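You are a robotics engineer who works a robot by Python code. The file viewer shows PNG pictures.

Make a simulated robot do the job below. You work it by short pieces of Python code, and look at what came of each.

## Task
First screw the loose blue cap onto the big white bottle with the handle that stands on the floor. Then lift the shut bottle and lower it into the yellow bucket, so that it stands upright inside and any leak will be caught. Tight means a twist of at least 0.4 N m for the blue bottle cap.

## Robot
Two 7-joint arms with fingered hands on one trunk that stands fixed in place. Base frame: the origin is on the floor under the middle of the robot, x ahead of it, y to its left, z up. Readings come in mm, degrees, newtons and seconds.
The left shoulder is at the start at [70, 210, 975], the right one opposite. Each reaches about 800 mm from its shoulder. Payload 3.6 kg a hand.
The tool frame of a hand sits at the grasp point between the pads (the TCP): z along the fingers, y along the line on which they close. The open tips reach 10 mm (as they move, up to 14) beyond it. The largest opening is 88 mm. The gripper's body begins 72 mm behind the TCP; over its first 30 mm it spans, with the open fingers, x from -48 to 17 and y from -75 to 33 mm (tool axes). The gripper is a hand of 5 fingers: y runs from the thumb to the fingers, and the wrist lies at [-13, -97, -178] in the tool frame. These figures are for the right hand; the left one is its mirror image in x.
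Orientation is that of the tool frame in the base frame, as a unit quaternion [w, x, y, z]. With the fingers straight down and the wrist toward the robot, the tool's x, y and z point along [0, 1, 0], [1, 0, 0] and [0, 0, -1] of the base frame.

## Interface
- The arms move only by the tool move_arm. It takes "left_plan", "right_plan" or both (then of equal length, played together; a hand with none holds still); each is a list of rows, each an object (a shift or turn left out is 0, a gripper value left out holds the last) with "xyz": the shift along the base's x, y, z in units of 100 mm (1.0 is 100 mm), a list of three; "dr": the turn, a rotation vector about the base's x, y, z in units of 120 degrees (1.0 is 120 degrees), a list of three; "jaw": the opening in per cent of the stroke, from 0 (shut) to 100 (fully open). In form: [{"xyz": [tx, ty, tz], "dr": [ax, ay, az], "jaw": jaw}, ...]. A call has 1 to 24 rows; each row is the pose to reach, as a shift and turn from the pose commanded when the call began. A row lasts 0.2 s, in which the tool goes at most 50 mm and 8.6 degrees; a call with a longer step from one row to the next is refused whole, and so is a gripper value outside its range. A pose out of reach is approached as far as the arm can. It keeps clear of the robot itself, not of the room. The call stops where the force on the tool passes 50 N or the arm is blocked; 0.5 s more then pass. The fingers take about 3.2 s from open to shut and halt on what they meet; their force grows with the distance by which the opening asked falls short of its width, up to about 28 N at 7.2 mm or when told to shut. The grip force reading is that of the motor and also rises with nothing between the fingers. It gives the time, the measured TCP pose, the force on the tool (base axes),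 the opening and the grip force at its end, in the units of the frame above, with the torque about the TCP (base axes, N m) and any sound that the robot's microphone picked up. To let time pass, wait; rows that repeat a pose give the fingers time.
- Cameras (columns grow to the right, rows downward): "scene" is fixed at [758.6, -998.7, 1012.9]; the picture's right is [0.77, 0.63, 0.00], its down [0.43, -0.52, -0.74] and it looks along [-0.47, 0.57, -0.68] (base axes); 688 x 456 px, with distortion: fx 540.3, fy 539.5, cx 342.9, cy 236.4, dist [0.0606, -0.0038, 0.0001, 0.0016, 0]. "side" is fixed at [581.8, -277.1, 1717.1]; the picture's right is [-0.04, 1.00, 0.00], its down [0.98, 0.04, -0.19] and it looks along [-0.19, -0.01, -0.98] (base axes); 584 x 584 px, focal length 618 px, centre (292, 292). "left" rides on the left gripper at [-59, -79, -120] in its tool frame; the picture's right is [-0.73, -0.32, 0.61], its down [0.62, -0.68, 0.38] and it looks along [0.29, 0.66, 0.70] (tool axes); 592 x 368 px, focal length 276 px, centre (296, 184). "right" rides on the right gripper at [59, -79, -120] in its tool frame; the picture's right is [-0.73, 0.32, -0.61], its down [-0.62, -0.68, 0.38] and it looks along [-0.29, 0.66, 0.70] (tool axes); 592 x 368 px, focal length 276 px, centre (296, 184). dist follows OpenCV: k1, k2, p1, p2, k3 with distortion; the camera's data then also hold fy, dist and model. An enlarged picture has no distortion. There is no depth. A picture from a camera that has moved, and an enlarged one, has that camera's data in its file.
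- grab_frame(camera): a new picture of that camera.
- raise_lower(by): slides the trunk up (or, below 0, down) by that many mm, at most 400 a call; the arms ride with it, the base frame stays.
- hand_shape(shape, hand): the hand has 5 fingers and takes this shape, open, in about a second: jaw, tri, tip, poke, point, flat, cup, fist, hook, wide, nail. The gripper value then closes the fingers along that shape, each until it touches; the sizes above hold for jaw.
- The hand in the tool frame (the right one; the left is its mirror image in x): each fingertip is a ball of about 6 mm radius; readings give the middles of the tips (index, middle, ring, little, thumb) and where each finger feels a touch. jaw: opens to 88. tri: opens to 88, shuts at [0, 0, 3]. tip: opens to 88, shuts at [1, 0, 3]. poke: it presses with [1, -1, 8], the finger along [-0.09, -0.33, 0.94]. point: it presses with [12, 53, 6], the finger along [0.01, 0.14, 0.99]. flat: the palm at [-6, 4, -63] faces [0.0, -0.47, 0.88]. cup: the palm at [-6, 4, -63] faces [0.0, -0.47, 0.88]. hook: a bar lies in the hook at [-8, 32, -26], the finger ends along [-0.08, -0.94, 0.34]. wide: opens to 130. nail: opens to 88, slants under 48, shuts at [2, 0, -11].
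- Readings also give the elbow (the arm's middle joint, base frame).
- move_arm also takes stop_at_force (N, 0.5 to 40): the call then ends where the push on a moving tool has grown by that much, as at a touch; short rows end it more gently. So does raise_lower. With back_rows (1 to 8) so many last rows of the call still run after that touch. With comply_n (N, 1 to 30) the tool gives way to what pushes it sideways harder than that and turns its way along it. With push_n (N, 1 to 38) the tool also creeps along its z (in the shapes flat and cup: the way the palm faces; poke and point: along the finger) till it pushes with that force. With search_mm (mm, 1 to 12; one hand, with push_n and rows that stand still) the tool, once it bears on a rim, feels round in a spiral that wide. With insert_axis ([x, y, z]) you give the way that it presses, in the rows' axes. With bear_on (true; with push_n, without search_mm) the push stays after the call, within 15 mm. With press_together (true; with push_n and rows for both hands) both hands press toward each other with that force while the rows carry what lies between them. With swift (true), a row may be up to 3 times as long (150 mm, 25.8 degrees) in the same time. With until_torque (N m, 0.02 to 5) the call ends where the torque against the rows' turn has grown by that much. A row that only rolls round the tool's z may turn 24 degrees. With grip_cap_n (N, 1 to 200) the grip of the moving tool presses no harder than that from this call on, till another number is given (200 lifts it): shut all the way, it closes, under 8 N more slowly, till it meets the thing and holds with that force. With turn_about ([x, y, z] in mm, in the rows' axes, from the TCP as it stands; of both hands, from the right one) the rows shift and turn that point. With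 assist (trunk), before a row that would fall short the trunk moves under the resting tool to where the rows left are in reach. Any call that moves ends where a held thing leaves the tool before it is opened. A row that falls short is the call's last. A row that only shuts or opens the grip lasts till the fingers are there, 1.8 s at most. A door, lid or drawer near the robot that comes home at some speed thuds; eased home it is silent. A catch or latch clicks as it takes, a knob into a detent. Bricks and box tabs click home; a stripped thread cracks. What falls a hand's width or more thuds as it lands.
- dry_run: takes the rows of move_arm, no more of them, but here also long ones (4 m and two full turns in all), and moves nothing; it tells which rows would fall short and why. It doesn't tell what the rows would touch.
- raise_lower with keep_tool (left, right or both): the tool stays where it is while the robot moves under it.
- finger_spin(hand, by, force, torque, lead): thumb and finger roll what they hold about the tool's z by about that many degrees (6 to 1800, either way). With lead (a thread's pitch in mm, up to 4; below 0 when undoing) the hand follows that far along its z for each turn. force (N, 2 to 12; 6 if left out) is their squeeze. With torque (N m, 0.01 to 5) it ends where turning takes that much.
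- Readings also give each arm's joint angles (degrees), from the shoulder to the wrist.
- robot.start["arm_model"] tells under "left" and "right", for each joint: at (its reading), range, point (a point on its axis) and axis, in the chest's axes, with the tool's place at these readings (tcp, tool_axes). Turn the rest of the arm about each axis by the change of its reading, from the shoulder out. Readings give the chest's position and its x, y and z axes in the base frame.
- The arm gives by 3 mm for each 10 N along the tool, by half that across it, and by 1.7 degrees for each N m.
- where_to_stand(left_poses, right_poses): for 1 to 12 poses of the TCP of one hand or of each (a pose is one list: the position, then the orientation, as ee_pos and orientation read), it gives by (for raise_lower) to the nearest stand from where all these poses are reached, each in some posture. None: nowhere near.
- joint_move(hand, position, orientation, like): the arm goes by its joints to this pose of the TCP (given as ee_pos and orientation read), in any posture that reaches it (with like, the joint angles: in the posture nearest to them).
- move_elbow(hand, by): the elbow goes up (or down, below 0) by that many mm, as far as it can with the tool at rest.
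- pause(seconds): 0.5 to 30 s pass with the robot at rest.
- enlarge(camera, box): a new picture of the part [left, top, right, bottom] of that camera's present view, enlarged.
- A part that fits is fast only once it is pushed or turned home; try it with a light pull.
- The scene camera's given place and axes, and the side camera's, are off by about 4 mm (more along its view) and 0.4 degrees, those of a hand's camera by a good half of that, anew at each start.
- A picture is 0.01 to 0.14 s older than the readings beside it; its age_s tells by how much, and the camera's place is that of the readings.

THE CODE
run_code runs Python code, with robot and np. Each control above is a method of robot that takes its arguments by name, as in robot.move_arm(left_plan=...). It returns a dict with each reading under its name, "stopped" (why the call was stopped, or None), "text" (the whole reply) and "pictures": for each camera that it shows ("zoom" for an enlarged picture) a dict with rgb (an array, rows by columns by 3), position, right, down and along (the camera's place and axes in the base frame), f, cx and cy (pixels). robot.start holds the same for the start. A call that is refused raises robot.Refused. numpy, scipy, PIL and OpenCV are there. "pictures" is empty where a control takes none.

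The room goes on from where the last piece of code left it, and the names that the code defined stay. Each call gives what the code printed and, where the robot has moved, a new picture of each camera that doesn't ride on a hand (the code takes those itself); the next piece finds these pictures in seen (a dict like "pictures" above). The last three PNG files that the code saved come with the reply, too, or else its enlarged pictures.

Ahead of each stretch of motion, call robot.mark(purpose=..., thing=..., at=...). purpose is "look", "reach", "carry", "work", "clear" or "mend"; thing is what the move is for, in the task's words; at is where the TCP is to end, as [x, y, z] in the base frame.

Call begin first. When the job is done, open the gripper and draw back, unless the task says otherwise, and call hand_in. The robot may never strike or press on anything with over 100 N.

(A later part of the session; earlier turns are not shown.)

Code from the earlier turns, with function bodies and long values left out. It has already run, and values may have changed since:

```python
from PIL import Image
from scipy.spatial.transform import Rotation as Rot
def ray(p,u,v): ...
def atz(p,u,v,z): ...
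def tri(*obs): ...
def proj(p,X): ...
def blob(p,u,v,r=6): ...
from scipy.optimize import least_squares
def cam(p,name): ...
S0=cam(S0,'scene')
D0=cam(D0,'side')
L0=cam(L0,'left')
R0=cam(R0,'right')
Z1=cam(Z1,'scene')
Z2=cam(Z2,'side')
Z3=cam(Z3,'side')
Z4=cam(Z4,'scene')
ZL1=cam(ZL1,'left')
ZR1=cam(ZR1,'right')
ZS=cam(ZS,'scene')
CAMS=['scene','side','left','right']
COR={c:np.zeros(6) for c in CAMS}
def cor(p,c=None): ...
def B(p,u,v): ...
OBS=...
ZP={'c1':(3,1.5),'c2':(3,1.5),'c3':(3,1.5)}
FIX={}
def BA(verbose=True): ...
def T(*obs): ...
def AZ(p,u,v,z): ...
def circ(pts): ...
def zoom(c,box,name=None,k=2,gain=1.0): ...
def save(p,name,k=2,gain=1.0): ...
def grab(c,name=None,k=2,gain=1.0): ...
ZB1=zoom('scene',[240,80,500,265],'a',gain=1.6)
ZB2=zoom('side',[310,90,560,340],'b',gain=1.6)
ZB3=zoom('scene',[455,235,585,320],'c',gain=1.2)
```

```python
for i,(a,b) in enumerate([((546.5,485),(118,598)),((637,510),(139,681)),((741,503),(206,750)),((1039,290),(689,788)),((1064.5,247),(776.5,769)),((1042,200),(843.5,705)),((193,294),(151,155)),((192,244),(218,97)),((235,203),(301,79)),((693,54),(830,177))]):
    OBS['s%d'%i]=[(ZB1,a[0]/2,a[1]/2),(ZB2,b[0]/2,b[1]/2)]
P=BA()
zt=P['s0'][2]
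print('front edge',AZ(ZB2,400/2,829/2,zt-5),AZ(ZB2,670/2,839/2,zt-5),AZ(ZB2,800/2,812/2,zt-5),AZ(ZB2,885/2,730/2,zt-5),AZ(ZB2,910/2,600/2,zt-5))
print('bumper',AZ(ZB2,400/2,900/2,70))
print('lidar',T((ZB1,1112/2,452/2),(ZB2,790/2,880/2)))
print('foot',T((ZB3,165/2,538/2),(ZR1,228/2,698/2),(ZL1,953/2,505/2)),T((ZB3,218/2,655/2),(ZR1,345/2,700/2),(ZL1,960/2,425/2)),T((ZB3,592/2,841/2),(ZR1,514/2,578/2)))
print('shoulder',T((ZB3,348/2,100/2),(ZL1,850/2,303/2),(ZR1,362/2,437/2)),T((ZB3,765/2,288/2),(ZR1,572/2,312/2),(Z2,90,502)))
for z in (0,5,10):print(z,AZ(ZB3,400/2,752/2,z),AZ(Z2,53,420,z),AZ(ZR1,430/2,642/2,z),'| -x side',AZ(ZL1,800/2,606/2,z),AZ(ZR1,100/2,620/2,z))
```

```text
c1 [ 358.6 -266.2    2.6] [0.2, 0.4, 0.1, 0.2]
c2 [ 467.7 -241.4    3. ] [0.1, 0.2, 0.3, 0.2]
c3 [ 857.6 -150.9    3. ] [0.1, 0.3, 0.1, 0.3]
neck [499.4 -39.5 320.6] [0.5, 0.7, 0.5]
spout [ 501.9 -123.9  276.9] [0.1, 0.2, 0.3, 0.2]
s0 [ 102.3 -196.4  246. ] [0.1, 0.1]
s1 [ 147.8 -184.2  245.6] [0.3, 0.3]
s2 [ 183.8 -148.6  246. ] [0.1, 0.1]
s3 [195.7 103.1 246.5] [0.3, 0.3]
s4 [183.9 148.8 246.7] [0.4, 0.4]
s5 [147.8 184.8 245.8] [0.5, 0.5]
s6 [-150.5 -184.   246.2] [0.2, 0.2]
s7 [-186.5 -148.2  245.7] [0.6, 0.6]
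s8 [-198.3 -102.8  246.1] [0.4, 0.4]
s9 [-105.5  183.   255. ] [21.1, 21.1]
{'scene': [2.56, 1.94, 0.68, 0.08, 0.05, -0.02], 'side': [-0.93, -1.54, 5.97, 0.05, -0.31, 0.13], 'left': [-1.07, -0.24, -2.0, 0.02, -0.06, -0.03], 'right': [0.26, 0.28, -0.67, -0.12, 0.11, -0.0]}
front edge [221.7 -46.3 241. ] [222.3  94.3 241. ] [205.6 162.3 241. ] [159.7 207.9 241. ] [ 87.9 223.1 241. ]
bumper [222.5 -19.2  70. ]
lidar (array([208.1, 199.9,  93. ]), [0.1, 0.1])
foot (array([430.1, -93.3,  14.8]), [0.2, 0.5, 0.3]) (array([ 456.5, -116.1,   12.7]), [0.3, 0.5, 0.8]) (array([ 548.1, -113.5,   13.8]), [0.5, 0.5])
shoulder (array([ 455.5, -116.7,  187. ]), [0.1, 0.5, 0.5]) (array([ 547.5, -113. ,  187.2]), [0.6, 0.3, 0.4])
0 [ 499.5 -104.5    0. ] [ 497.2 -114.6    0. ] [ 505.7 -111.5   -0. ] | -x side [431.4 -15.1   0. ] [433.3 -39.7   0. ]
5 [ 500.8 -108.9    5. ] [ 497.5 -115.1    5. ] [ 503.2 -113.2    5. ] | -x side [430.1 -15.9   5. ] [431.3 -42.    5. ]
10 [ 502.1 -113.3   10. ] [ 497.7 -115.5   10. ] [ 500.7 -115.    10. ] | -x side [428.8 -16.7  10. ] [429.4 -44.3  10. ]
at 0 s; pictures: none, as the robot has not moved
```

```python
del OBS['s9']
for n,xy in dict(s0=(103,-196.7),s1=(148.8,-184.8),s2=(184.8,-148.8),s3=(196.7,103),s4=(184.8,148.8),s5=(148.8,184.8),s6=(-148.8,-184.8),s7=(-184.8,-148.8),s8=(-196.7,-103)).items():
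    FIX[n]=(np.array([*xy,246.]),np.array([.7,.7,10]))
P=BA()
print('outer foot',[np.linalg.norm(AZ(Z3,*q,1)[:2]-[305,-693]).round(1) for q in [(517,350),(400,501),(470,465),(505,410)]])
print('inner step',circ([AZ(Z3,*q,248) for q in [(72,300),(280,89),(150,141),(360,99),(100,410)]]))
print('bottom',circ([AZ(Z3,*q,5) for q in [(233,365),(380,222),(280,260),(470,253),(270,462),(330,495)]]),circ([AZ(Z4,*q,5) for q in [(251,388),(290,325),(395,282),(470,305),(493,327)]]))
print('cap',T((Z1,200,175),(Z2,424,93)))
ZK=zoom('side',[100,262,197,359],'a',gain=1.3);ZK2=zoom('right',[195,265,415,368],'b',gain=1.3)
AM=robot.start['arm_model']
def fk(h,q):
    m=AM[h];Rm=np.eye(3);t=np.zeros(3);pts=[]
    for i in range(7):
        p=np.array(m['point'][i]);a=np.array(m['axis'][i]);a=a/np.linalg.norm(a);pts.append(Rm@p+t)
        Ri=Rot.from_rotvec(a*np.radians(q[i]-m['at'][i])).as_matrix();t=t+Rm@(p-Ri@p);Rm=Rm@Ri
    return Rm@np.array(m['tcp'])+t,Rm@np.array(m['tool_axes']).T,np.array(pts)
RD=Rot.from_matrix(np.array([[0,1,0],[1,0,0],[0,0,-1.]]).T)
def ori(yaw,pitch=0,roll=0):
    return Rot.from_euler('z',yaw,degrees=True)*Rot.from_euler('y',-pitch,degrees=True)*Rot.from_euler('x',roll,degrees=True)*RD
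def quat(Rr):
    x,y,z,w=Rr.as_quat();return [float(w),float(x),float(y),float(z)]
def pose(p,Rr):return [float(a) for a in p]+quat(Rr)
for h,ys in (('left',(-80,-90,-100,-110,-120)),('right',(80,90,100,110,120))):
    for y in ys:
        print(h,y,robot.where_to_stand(**{h+'_poses':[pose([300,99,14],ori(y))]})['text'])
```

```text
c1 [ 359.3 -266.1    2.5] [0.1, 0.3, 0.2, 0.1]
c2 [ 468.5 -241.2    2.9] [0.0, 0.1, 0.3, 0.2]
c3 [ 858.8 -150.6    2.7] [0.2, 0.1, 0.1, 0.3]
neck [500.  -39.4 320.6] [0.5, 0.7, 0.5]
spout [ 502.5 -123.7  276.9] [0.1, 0.1, 0.3, 0.2]
s0 [ 103.2 -196.7  246.4] [0.1, 0.1]
s1 [ 148.9 -184.7  246.3] [0.3, 0.3]
s2 [ 184.8 -148.8  246.5] [0.1, 0.1]
s3 [196.6 103.  246.8] [0.0, 0.0]
s4 [184.8 148.8 246.8] [0.0, 0.0]
s5 [148.7 184.8 246. ] [0.0, 0.0]
s6 [-148.8 -184.7  247.2] [0.2, 0.2]
s7 [-184.8 -148.8  246.7] [0.2, 0.2]
s8 [-196.8 -103.2  246.8] [0.0, 0.0]
{'scene': [1.06, 0.67, 0.31, 0.02, 0.14, 0.02], 'side': [-1.54, -1.09, 5.68, 0.04, -0.29, 0.06], 'left': [-1.27, -0.53, -1.71, 0.02, -0.09, -0.04], 'right': [0.35, -0.03, -0.32, -0.1, 0.11, 0.0]}
outer foot [np.float64(102.8), np.float64(103.1), np.float64(103.5), np.float64(101.5)]
inner step (array([ 303.1, -693.6]), np.float64(131.3), array([-0.3, -0.1,  0.3, -0. ,  0.2]))
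bottom (array([ 304. , -692.5]), np.float64(102.1), array([-0.4, -0.6,  0.4,  0.4,  0.8, -0.6])) (array([ 305. , -694.3]), np.float64(101.8), array([-0. ,  0.1, -0. , -0. ,  0.1]))
cap (array([299.8,  99.3,  21.9]), [0.2, 0.2])
left -80 by: -400.0
left -90 by: -400.0
left -100 by: -400.0
left -110 by: -400.0
left -120 by: -400.0
right 80 by: None
right 90 by: None
right 100 by: None
right 110 by: None
right 120 by: -500.0
at 0 s; pictures: scene, side, a.png, b.png
```

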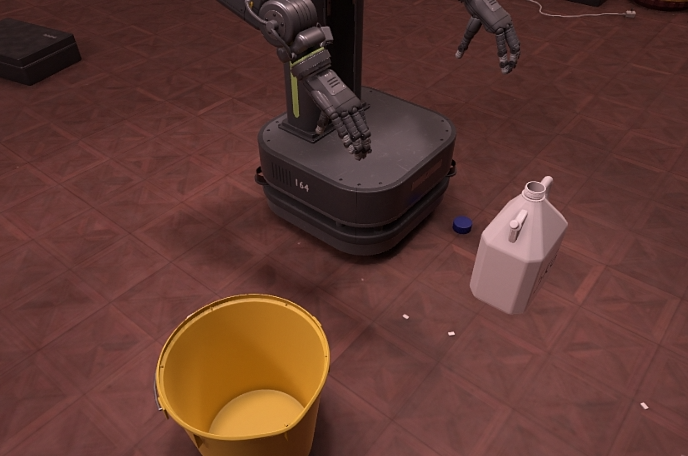

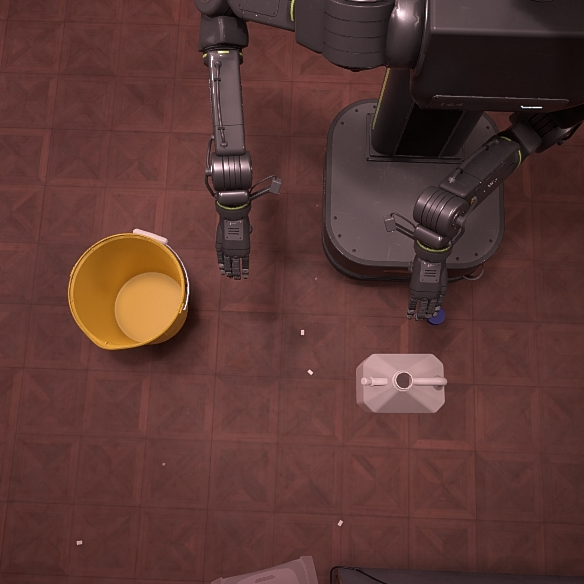

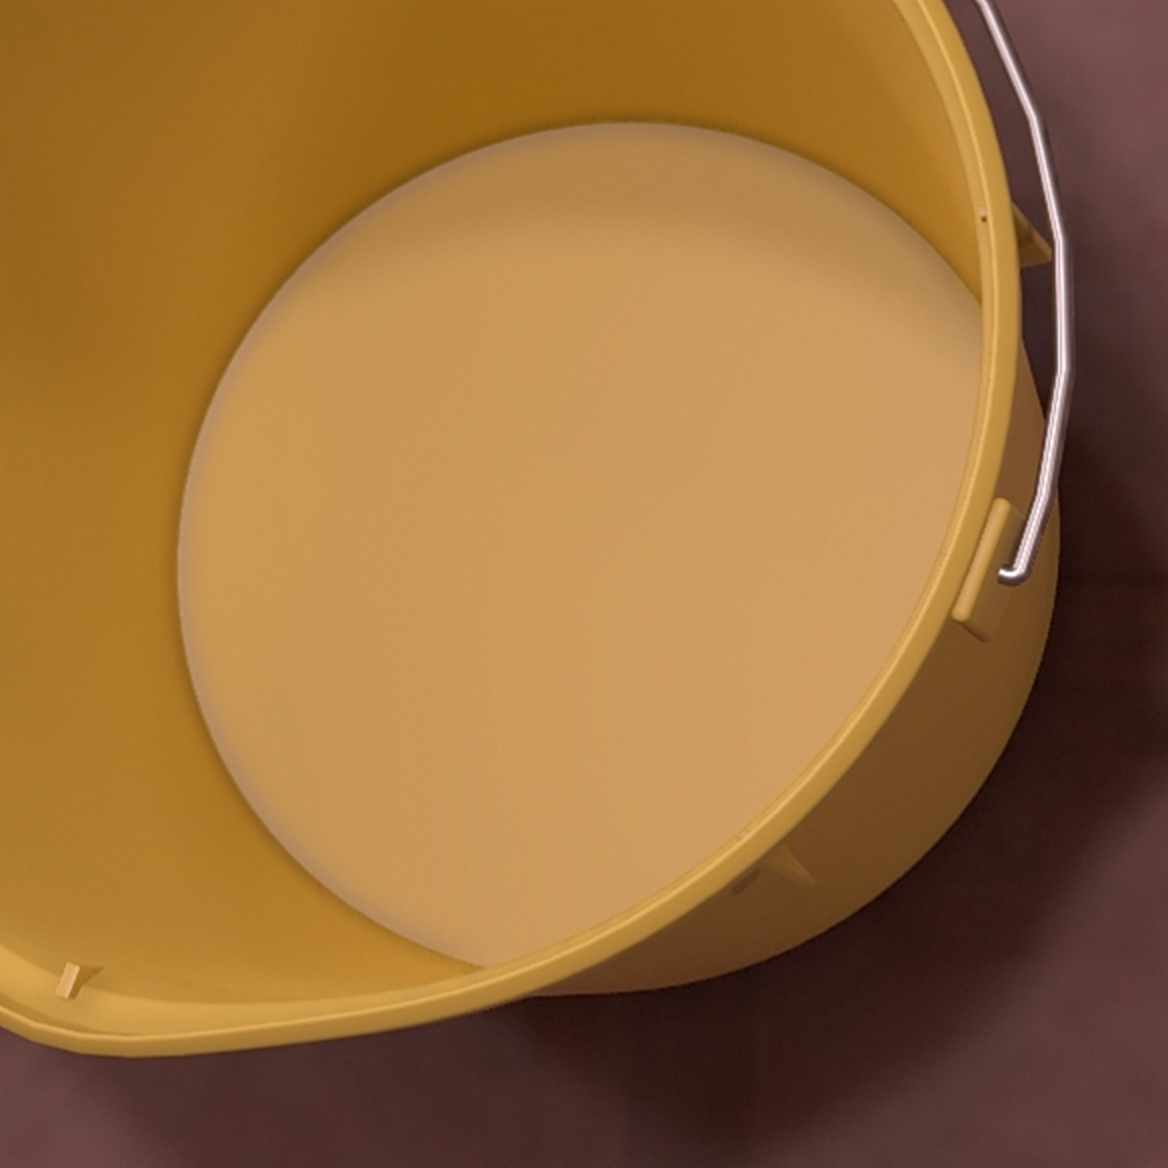

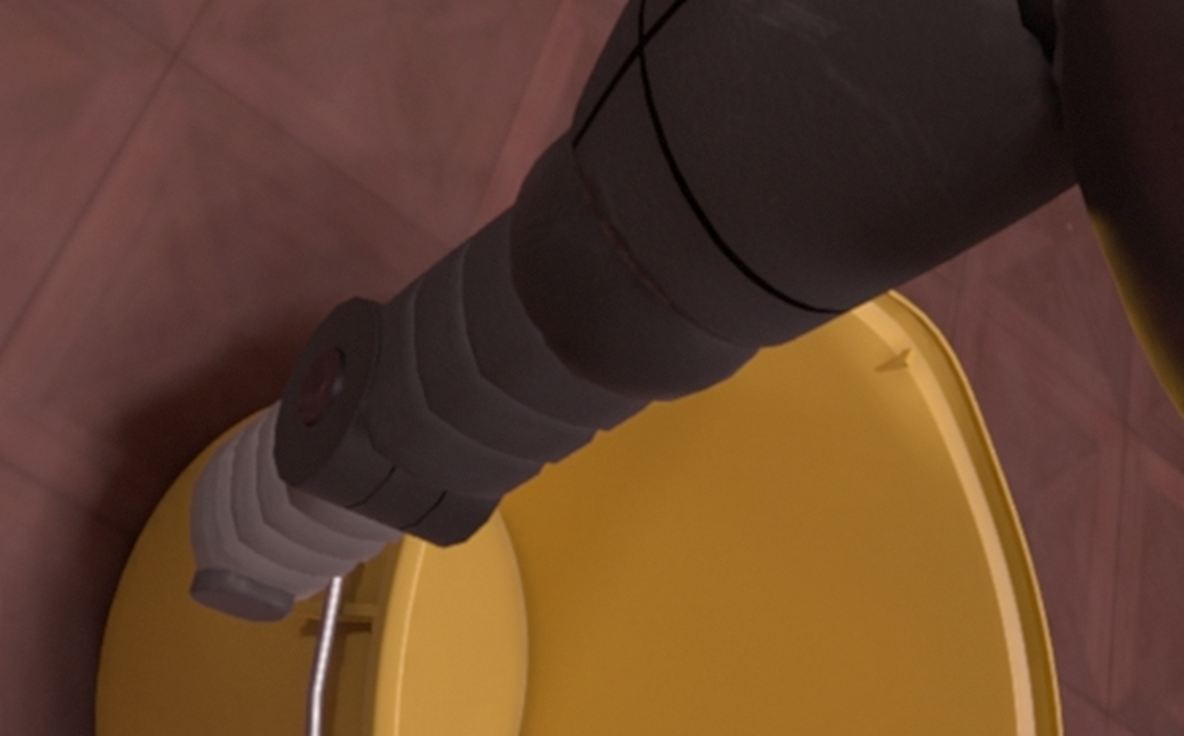

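```python
ST=dict(robot.start)
def upd(r,show=True):
    ST.update({k:v for k,v in r.items() if k!='pictures'})
    if show:print(r['text'])
    return r
def cur(h):
    w,x,y,z=ST[h+'_orientation'];return np.array(ST[h+'_ee_pos'],float),Rot.from_quat([x,y,z,w])
def ease(n,a=0.25):
    t=(np.arange(n)+.5)/n;v=np.minimum(1,np.minimum(t,1-t)/a) if n>2 else np.ones(n);return np.cumsum(v)/v.sum()
def rows(h,p,Rr=None,n=10,via=(),jaw=None,S=None):
    p0,R0_=cur(h);Rr=R0_ if Rr is None else Rr;rv=(Rr*R0_.inv()).as_rotvec(degrees=True)
    C=np.array([p0,*via,p],float);tt=np.linspace(0,1,200);from math import comb
    m=len(C)-1;path=sum(comb(m,i)*((1-tt)**(m-i)*tt**i)[:,None]*C[i] for i in range(m+1))
    L=np.r_[0,np.cumsum(np.linalg.norm(np.diff(path,axis=0),axis=1))]+tt*1e-6;out=[]
    for s in (ease(n) if S is None else S):
        q=np.array([np.interp(s*L[-1],L,path[:,k]) for k in range(3)])
        r={'xyz':((q-p0)/100).tolist(),'dr':(rv*s/120).tolist()}
        if jaw is not None:r['jaw']=float(jaw)
        out.append(r)
    return out
def ik(h,p,Rr,chest_z,q0,elb=None):
    lo,hi=np.array(AM[h]['range']).T;pc=np.array(p)-[0,-1,chest_z]
    def f(q):
        t,M,pts=fk(h,q);e=[(t-pc),(Rot.from_matrix(M)*Rr.inv()).as_rotvec(degrees=True)*3,(q-q0)*0.01]
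        return np.concatenate(e)
    s=least_squares(f,np.clip(q0,lo+1,hi-1),bounds=(lo,hi));return s.x,np.abs(s.fun[:6]).max(),fk(h,s.x)[2][3]+[0,-1,chest_z]
q=np.array(ST['left_joint angles'])
for p,y,cz in [([310,99,500],-105,975),([300,99,20],-105,600),([500,-39,320],20,800),([500,-39,320],-30,800),([500,-39,320],-90,800),([500,-39,320],-120,800),([500,-39,320],-140,800),([500,-39,320],-140,720),([500,-39,320],-60,720),([500,-39,320],20,720)]:
    q,e,el=ik('left',p,ori(y),cz,q);print(p,y,cz,q,round(e,1),el)
q=np.array(ST['right_joint angles'])
for p,R_,cz in [([502,-100,253],ori(2,0,60),750),([497,25,290],ori(2),750),([497,25,590],ori(2),1000),([304,-650,590],ori(2),1000),([304,-650,300],ori(2),800),([334,-663,590],ori(-45),1000),([334,-663,300],ori(-45),800)]:
    q,e,el=ik('right',p,R_,cz,q);print(p,cz,q,round(e,1),el)
print(robot.where_to_stand(left_poses=[pose([500,-39,320],ori(y)) for y in (20,-30,-90,-130)])['text'])
print(robot.where_to_stand(right_poses=[pose([502,-100,253],ori(2,0,60)),pose([497,25,290],ori(2))])['text'])
print(robot.dry_run(left_plan=rows('left',[305,99,495],ori(-105),n=18))['text'])
```

```text
[310, 99, 500] -105 975 [  0.   27.  -29.  105.9  58.9 -81.  -74.6] 0.0 [ 95.3 337.3 695. ]
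[300, 99, 20] -105 600 [ -0.1  21.5 -31.9  84.   57.9 -68.7 -90.1] 0.0 [ 94.1 308.7 308.7]
[500, -39, 320] 20 800 [ 14.9 -16.3 -32.   68.8 -37.1 -70.   60.8] 0.0 [168.1 109.7 525.9]
[500, -39, 320] -30 800 [ 20.8   3.2 -43.7  77.8   8.  -55.   14.1] 0.0 [198.5 207.5 520. ]
[500, -39, 320] -90 800 [ 33.6  -0.5 -36.3  54.9  53.4 -67.5 -69.4] 0.0 [258.7 190.8 557.4]
[500, -39, 320] -120 800 [  52.   -12.6  -34.3   15.    59.1  -76.  -109.9] 0.0 [317.7 127.8 637. ]
[500, -39, 320] -140 800 [  54.7  -15.   -39.2   11.1   58.5  -81.  -125.1] 11.9 [320.8 113.6 650.1]
[500, -39, 320] -140 720 [  67.8   -4.7  -94.8   30.3  117.3  -81.  -112. ] 0.0 [349.7 156.6 603.4]
[500, -39, 320] -60 720 [ 39.8  16.7 -59.8  85.5  46.3 -57.5  -7.6] 0.0 [273.6 274.8 497.9]
[500, -39, 320] 20 720 [ 13.5 -19.7 -29.6  83.6 -38.5 -81.   49.6] 0.0 [160.5  93.7 449.7]
[502, -100, 253] 750 [  9.2   1.9   8.   61.7  74.6 -55.2 -26.4] 0.0 [ 147.4 -224.3  452.6]
[497, 25, 290] 750 [  6.7 -18.5 -19.8  82.8 -28.  -60.7  21.9] 0.0 [ 130.4 -103.3  467.6]
[497, 25, 590] 1000 [  6.9 -20.1 -20.6  91.3 -27.7 -69.3  18.2] 0.0 [131.2 -95.3 721. ]
[304, -650, 590] 1000 [ -0.8  33.9  60.5  67.2  50.2 -80.9 -65.3] 0.0 [  80.8 -402.2  760.1]
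[304, -650, 300] 800 [  4.7  35.   58.6  44.5  50.9 -67.8 -80.3] 0.0 [ 104.3 -406.6  565.9]
[334, -663, 590] 1000 [ 15.4  18.1  67.7  80.6   8.3 -69.5 -26.5] 0.0 [ 155.5 -331.2  730.6]
[334, -663, 300] 800 [ 14.6  19.   68.7  62.2  11.3 -52.1 -31.1] 0.0 [ 150.8 -335.7  531.2]
by: -400.0
by: -300.0
every row is in reach
left fingertips at the last pose, as now bent (base frame): [[287.0, 53.0, 494.0], [300.0, 48.0, 493.0], [314.0, 44.0, 496.0], [327.0, 43.0, 511.0], [318.0, 147.0, 495.0]]
at 0 s; pictures: scene, side
```

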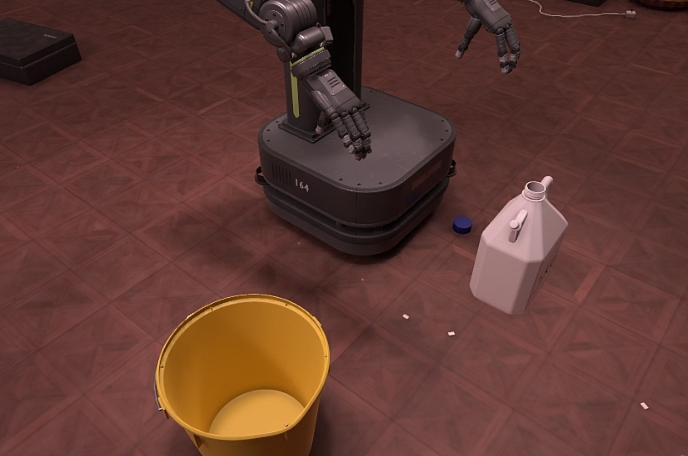

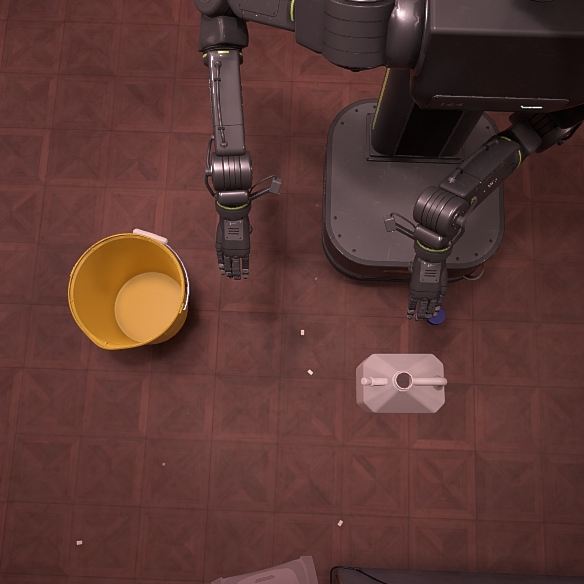

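```python
plan=rows('left',[303,99,465],ori(-103),n=17)
print(robot.dry_run(left_plan=plan)['text'])
robot.mark(purpose='reach',thing='blue cap',at=[300,99,18])
r=upd(robot.hand_shape(shape='tri',hand='left'),False)
r=upd(robot.move_arm(left_plan=plan))
LA=grab('left','l')
```

```text
every row is in reach
left fingertips at the last pose, as now bent (base frame): [[287.0, 52.0, 464.0], [300.0, 48.0, 463.0], [314.0, 45.0, 466.0], [327.0, 44.0, 481.0], [314.0, 147.0, 465.0]]
time_s: 5.0
left_ee_pos: [302.8, 97.7, 464.9]
left_orientation: [0.002, 0.994, -0.112, -0.001]
left_contact_force: [0.4, 0.3, 1.3]
left_ft_torque: [-0.01, 0.0, 0.02]
left_opening: 86.3
left_grasp_force: 0.0
left_shape: tri
left_fingertips: [[-6.5, 48.9, 1.9], [7.1, 50.2, 2.4], [20.9, -6.0, -46.0], [30.7, -7.1, -52.5], [-0.1, -49.7, 1.9]]
left_joint angles: [22.4, 43.8, -68.1, 100.8, 73.9, -49.8, -64.8]
left_elbow: [170.3, 401.4, 756.4]
right_ee_pos: [266.1, -391.8, 517.3]
right_orientation: [-0.001, 0.707, 0.708, 0.0]
right_contact_force: [-1.0, 0.5, 0.5]
right_ft_torque: [0.04, 0.0, 0.02]
right_opening: 87.7
right_grasp_force: 0.0
right_shape: jaw
right_fingertips: [[5.3, 49.1, 2.4], [-9.2, 50.3, 2.5], [-23.2, 50.3, -0.5], [-36.1, 47.6, -16.1], [-0.1, -49.8, 1.2]]
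right_joint angles: [-53.2, 39.2, 18.5, 119.1, 34.5, -33.7, 9.5]
right_elbow: [-96.7, -412.4, 811.9]
left joints allow a turn about the tool's z of: [190.0, -120.0]
trunk travel left (down, up): [-511.0, 429.0]
chest position: [1.5, -0.9, 974.9]
chest axes: [[1.0, 0.0, -0.0008], [0.0, 1.0, 0.0005], [0.0008, -0.0005, 1.0]]
at 5 s; pictures: scene, side, l.png
```

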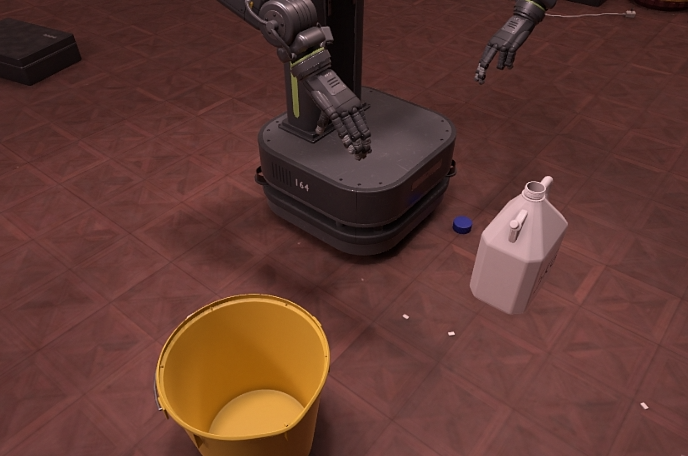

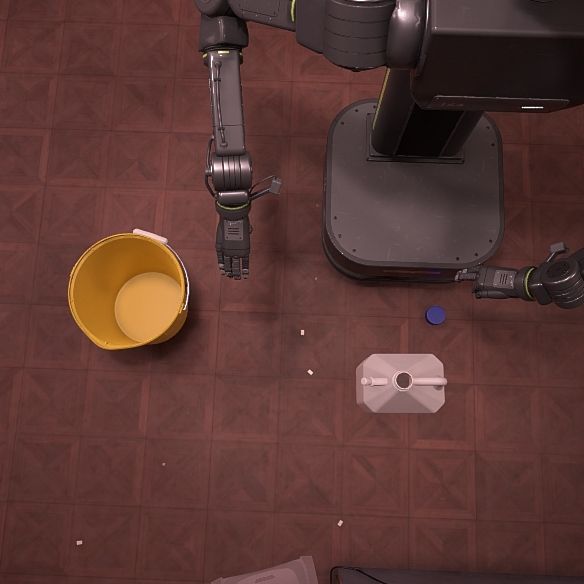

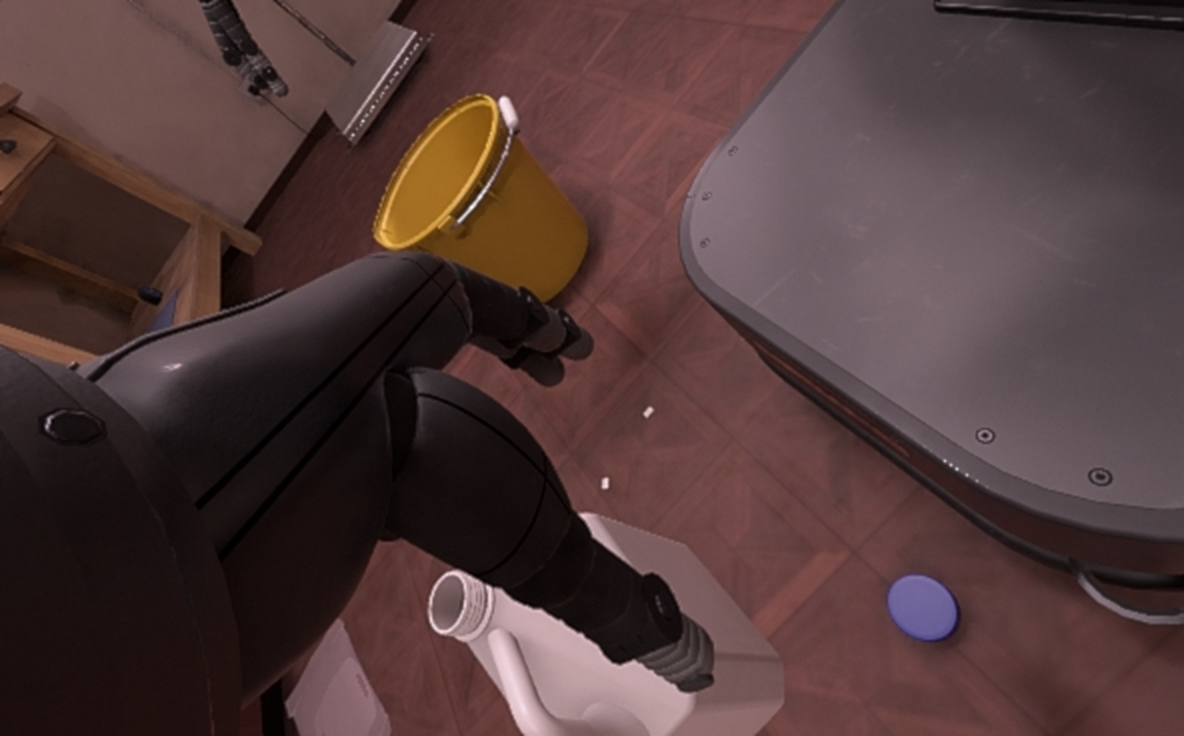

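```python
OBS['c1'].append(B(LA,324,206));OBS['c2'].append(B(LA,302,241))
OBS['s3'].append((LA,985.5/2,436/2));OBS['s4'].append((LA,1100.5/2,477/2));OBS['s0'].append((LA,733/2,151/2));OBS['s1'].append((LA,707/2,196.5/2));OBS['s2'].append((LA,705/2,243/2))
OBS['neck'].append((LA,448.5/2,602/2))
P=BA()
print('cap',T((Z1,200,175),(Z2,424,93),(LA,923/2,607/2)))
robot.mark(purpose='reach',thing='blue cap',at=[300,99,18])
r=upd(robot.raise_lower(by=-390))
LB=grab('left','l');ZA=zoom('scene',[400,120,580,260],'a')
```

```text
c1 [ 358.3 -266.6    3.2] [0.2, 0.0, 0.3, 0.1, 0.0]
c2 [ 467.2 -241.8    3.5] [0.1, 0.3, 0.2, 0.3, 0.1]
c3 [ 857.2 -151.     2.6] [0.3, 0.3, 0.2, 0.4]
neck [498.6 -40.1 320.7] [0.3, 1.1, 0.9, 0.6]
spout [ 501.3 -124.2  276.6] [0.2, 0.1, 0.2, 0.2]
s0 [ 102.8 -196.7  246.7] [0.1, 0.2, 0.1]
s1 [ 148.5 -184.7  246.6] [0.3, 0.4, 0.1]
s2 [ 184.3 -149.   246.8] [0.1, 0.1, 0.0]
s3 [196.6 102.4 247.1] [0.1, 0.2, 0.2]
s4 [184.7 148.  247.2] [0.1, 0.2, 0.1]
s5 [148.5 184.5 245.9] [0.0, 0.0]
s6 [-148.8 -184.6  247.7] [0.2, 0.2]
s7 [-184.8 -148.7  247.1] [0.2, 0.2]
s8 [-196.7 -103.1  247.2] [0.0, 0.0]
{'scene': [-0.1, 0.28, 2.34, 0.03, 0.17, 0.08], 'side': [-1.28, -1.36, 7.88, 0.06, -0.3, 0.11], 'left': [-0.06, 0.43, -2.35, -0.01, -0.1, -0.16], 'right': [-0.01, 0.47, -0.24, -0.12, 0.11, -0.05]}
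cap (array([298.9,  99.8,  21. ]), [0.5, 0.8, 0.7])
time_s: 10.3
left_ee_pos: [301.4, 99.0, 74.6]
left_orientation: [0.002, 0.994, -0.112, -0.001]
left_contact_force: [0.9, -1.2, 0.0]
left_ft_torque: [-0.02, 0.01, -0.02]
left_opening: 86.3
left_grasp_force: 0.0
left_shape: tri
left_fingertips: [[-6.5, 48.9, 1.9], [7.1, 50.2, 2.4], [20.9, -6.0, -46.0], [30.7, -7.1, -52.5], [-0.1, -49.7, 1.9]]
left_joint angles: [22.1, 43.8, -67.6, 100.8, 73.8, -50.2, -64.9]
left_elbow: [170.9, 404.4, 366.6]
right_ee_pos: [265.0, -390.6, 128.6]
right_orientation: [-0.001, 0.707, 0.708, 0.0]
right_contact_force: [-0.3, -0.9, 0.2]
right_ft_torque: [0.03, 0.01, 0.0]
right_opening: 87.7
right_grasp_force: 0.1
right_shape: jaw
right_fingertips: [[5.3, 49.1, 2.4], [-9.2, 50.3, 2.5], [-23.2, 50.3, -0.5], [-36.1, 47.6, -16.1], [-0.1, -49.8, 1.2]]
right_joint angles: [-53.2, 39.1, 18.6, 119.3, 34.5, -34.0, 9.5]
right_elbow: [-98.1, -413.1, 423.2]
trunk travel left (down, up): [-121.0, 819.0]
chest position: [0.7, -1.8, 585.1]
chest axes: [[1.0, 0.0, -0.0008], [0.0, 1.0, 0.0005], [0.0008, -0.0005, 1.0]]
at 10 s; pictures: scene, side, l.png, a.png
```

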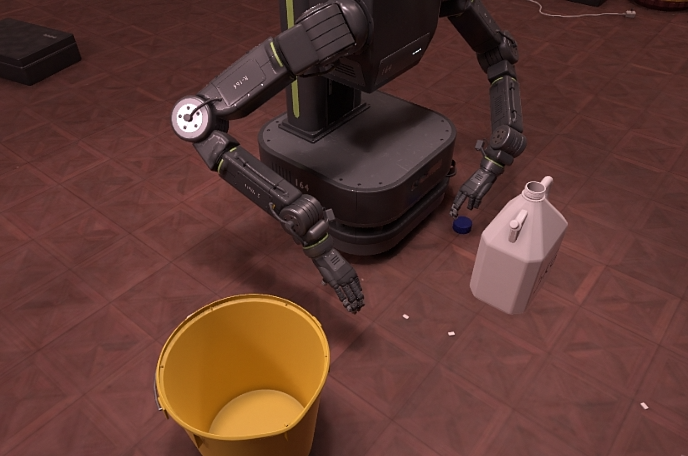

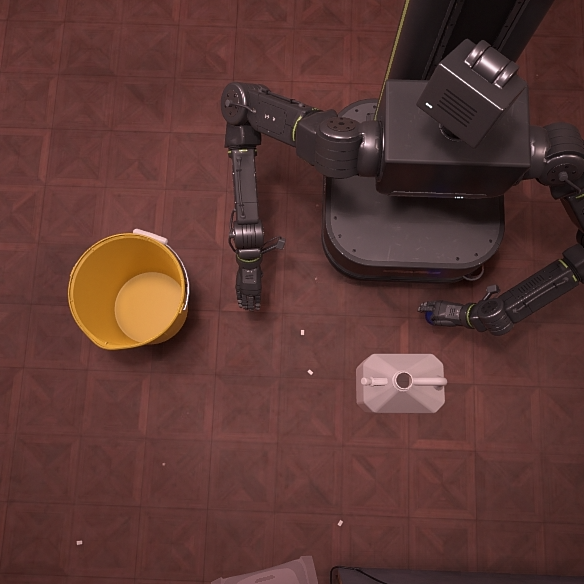

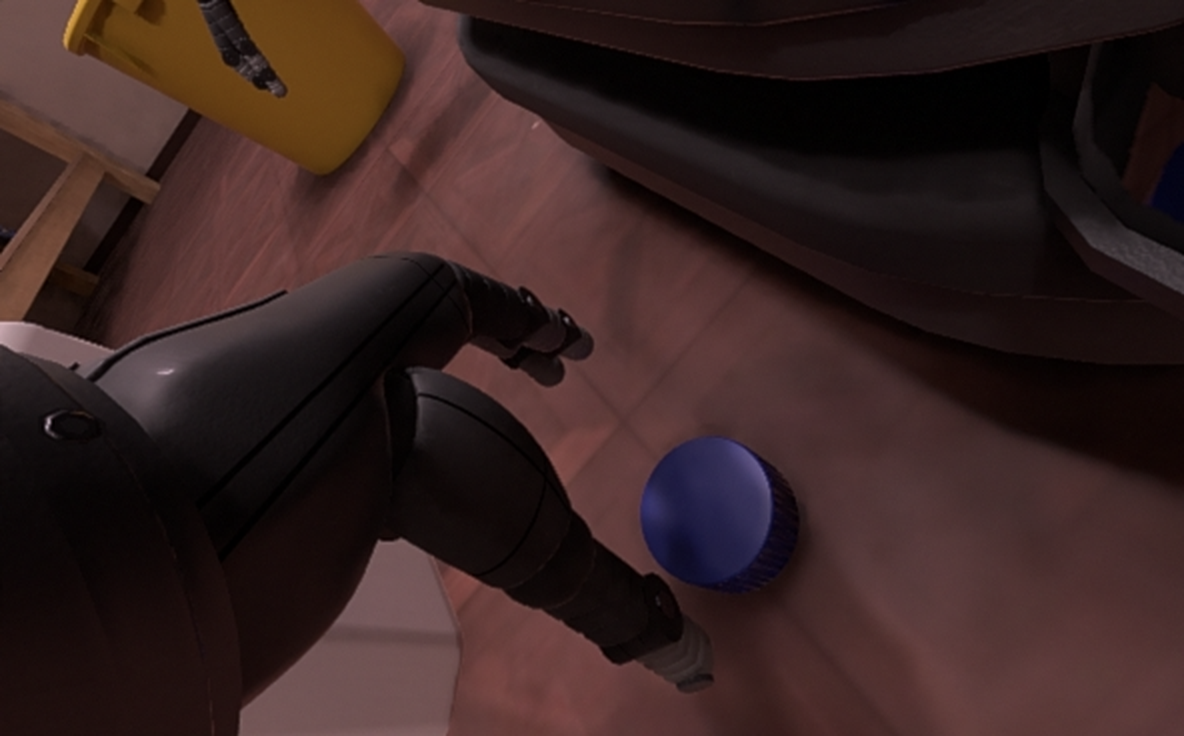

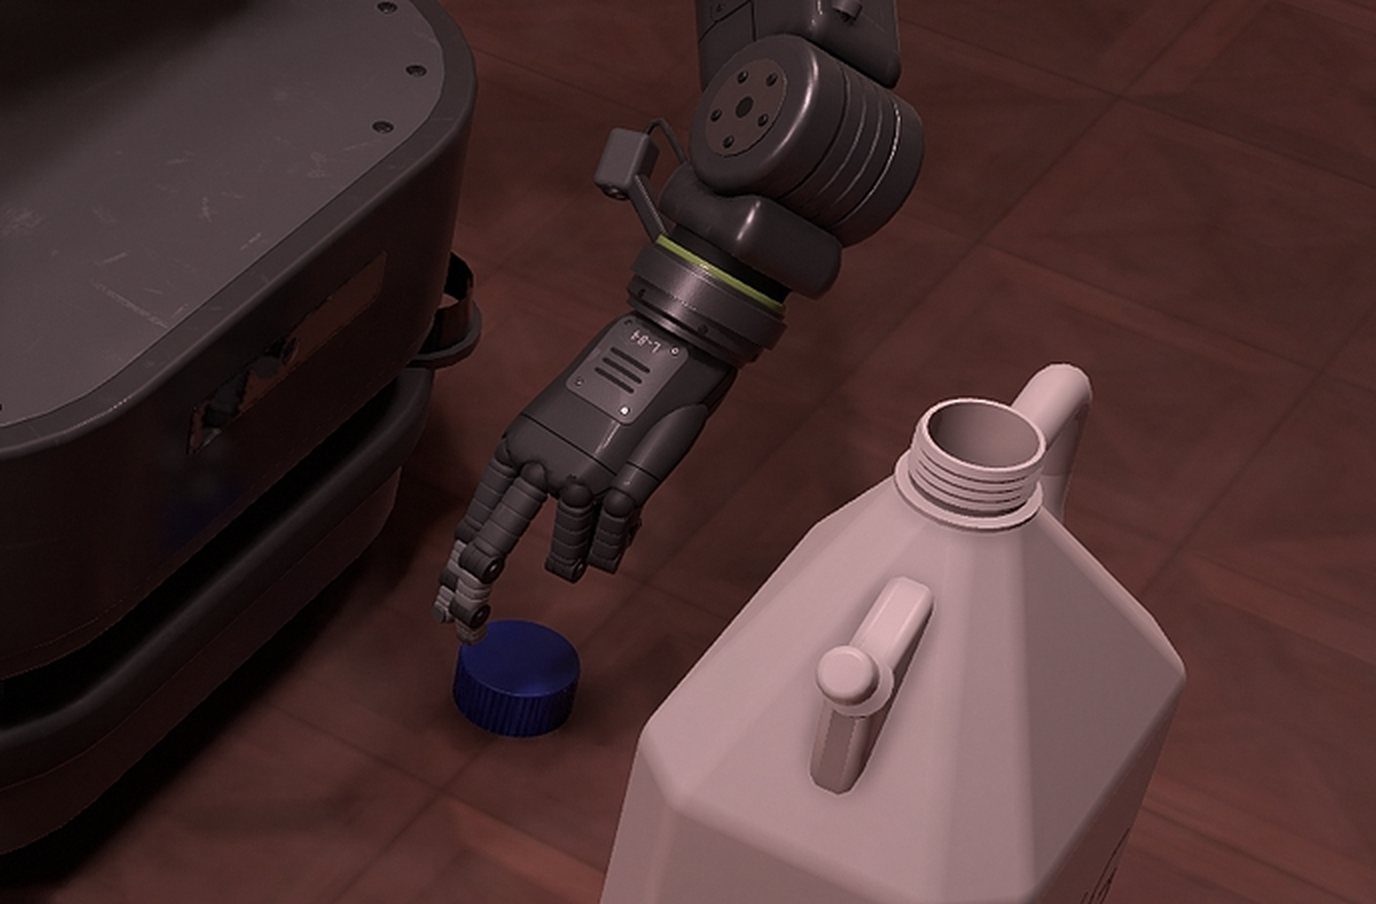

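```python
pts=[(641,513),(712,436),(772,505),(705,587),(660,461),(755,458),(756,560),(660,565)]
for z in (20,22,24):print(z,circ([AZ(LB,u/2,v/2,z) for u,v in pts]),circ([atz(LB,u/2,v/2,z) for u,v in pts])[:2])
print(circ([AZ(LB,u/2,v/2,0) for u,v in [(800,523),(787,482),(787,565),(735,594)]]))
p,Rr=cur('left')
print(proj(cor(LB),p+Rr.apply(ST['left_fingertips']))*2, proj(LB,p+Rr.apply(ST['left_fingertips']))*2)
plan=rows('left',[300,99.5,17],ori(-103),n=6,jaw=78)
print(robot.dry_run(left_plan=plan)['text'])
```

```text
20 (array([301.8,  97.4]), np.float64(25.9), array([-0.3,  0.4, -0.5,  0.5,  0.1, -0.2,  0.2, -0.3])) (array([301.4,  96.6]), np.float64(25.7))
22 (array([301.4,  98.4]), np.float64(25.6), array([-0.3,  0.4, -0.5,  0.5,  0.1, -0.2,  0.2, -0.3])) (array([300.9,  97.6]), np.float64(25.4))
24 (array([301. ,  99.5]), np.float64(25.3), array([-0.3,  0.4, -0.5,  0.5,  0.1, -0.2,  0.2, -0.3])) (array([300.5,  98.6]), np.float64(25.1))
(array([301.2,  99.3]), np.float64(25.7), array([ 0.1, -0. , -0.1,  0. ]))
[[583.4 345.2]
 [555.1 368. ]
 [443.4 491.9]
 [393.1 513.6]
 [698.7 647.4]] [[582.1 346.3]
 [553.5 369.4]
 [439.7 496.7]
 [388.3 519.1]
 [700.2 654.4]]
every row is in reach
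left fingertips at the last pose, as now bent (base frame): [[283.0, 53.0, 16.0], [296.0, 49.0, 15.0], [323.0, 100.0, 64.0], [333.0, 99.0, 70.0], [312.0, 148.0, 17.0]]
at 10 s; pictures: scene, side
```

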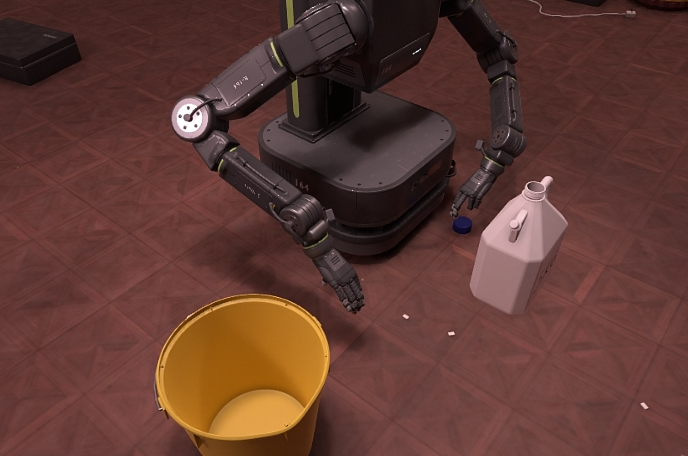

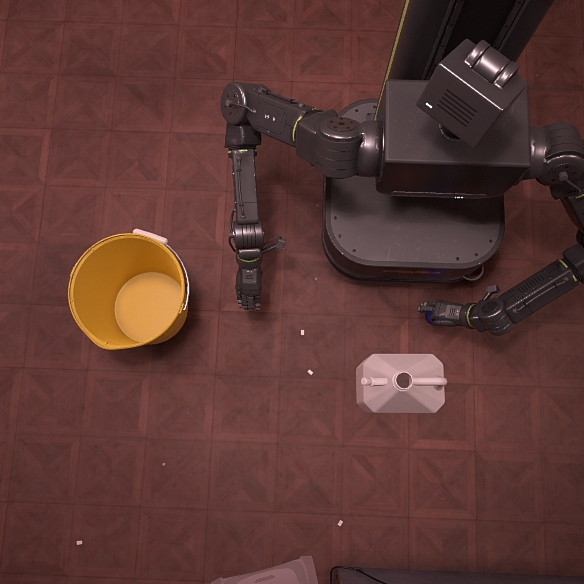

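```python
robot.mark(purpose='reach',thing='blue cap',at=[301,99,18])
r=upd(robot.move_arm(left_plan=rows('left',[301.2,99.2,18],ori(-103),n=6,jaw=76)),False)
def brief(h):
    print({k[len(h)+1:]:v for k,v in r.items() if k.startswith(h)},'stopped:',r['stopped'],'t',r['time_s'])
    for k,v in r.items():
        if not k.startswith(('left','right','chest','trunk')) and k not in('text','pictures','stopped','time_s'):print(k,v)
brief('left')
if r['stopped'] is None and np.linalg.norm(cur('left')[0]-[301.2,99.2,18])<3:
    r=upd(robot.move_arm(left_plan=[{'jaw':0}],grip_cap_n=15))
LC=grab('left','l');ZA=zoom('scene',[425,180,510,250],'a',gain=1.4)
```

```text
{'ee_pos': [302.1, 99.8, 17.7], 'orientation': [-0.002, 0.994, -0.113, 0.0], 'contact_force': [0.5, 0.5, -0.1], 'ft_torque': [-0.02, 0.01, 0.0], 'opening': 65.9, 'grasp_force': 0.1, 'shape': 'tri', 'fingertips': [[-6.5, 38.7, 2.7], [6.6, 38.3, 3.0], [20.9, -6.0, -46.0], [29.9, -6.6, -51.5], [-0.5, -40.6, 2.4]], 'joint angles': [20.0, 38.1, -68.5, 87.9, 76.2, -46.0, -74.6], 'elbow': [168.6, 377.7, 348.3], "joints allow a turn about the tool's z of": [30.0, -20.0]} stopped: None t 12.1
time_s: 14.0
left_ee_pos: [302.3, 99.8, 18.0]
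left_orientation: [-0.002, 0.994, -0.113, 0.0]
left_contact_force: [0.4, 0.3, -0.3]
left_mean force: [0.2, 0.08, 0.01]
left_ft_torque: [0.02, -0.03, 0.01]
left_opening: 41.9
left_grasp_force: 15.0
left_shape: tri
left_fingertips: [[-7.6, 29.3, 2.9], [6.5, 27.7, 3.1], [20.7, -6.8, -51.0], [30.5, -6.6, -56.5], [0.4, -28.0, 2.7]]
left_touch: [[-7.0, 24.4, 2.9], [6.0, 23.7, 2.4], -, -, [-0.9, -23.3, 2.3]]
left_joint angles: [20.0, 38.1, -68.5, 88.0, 76.2, -46.1, -74.6]
left_elbow: [168.6, 377.7, 348.3]
right_ee_pos: [266.9, -390.6, 128.1]
right_orientation: [-0.001, 0.707, 0.708, 0.0]
right_contact_force: [0.1, -0.4, 0.3]
right_mean force: [0.0, -0.14, -0.14]
right_ft_torque: [-0.03, -0.01, -0.01]
right_opening: 87.7
right_grasp_force: 0.0
right_shape: jaw
right_fingertips: [[5.3, 49.1, 2.4], [-9.2, 50.3, 2.5], [-23.2, 50.3, -0.5], [-36.1, 47.6, -16.1], [-0.1, -49.8, 1.2]]
right_joint angles: [-53.2, 39.1, 18.5, 119.1, 34.5, -33.9, 9.4]
right_elbow: [-98.1, -413.1, 423.2]
left joints allow a turn about the tool's z of: [30.0, -20.0]
trunk travel left (down, up): [-121.0, 819.0]
chest position: [0.7, -1.8, 585.1]
chest axes: [[1.0, 0.0, -0.0007], [0.0, 1.0, 0.0006], [0.0007, -0.0006, 1.0]]
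at 14 s; pictures: scene, side, l.png, a.png
```

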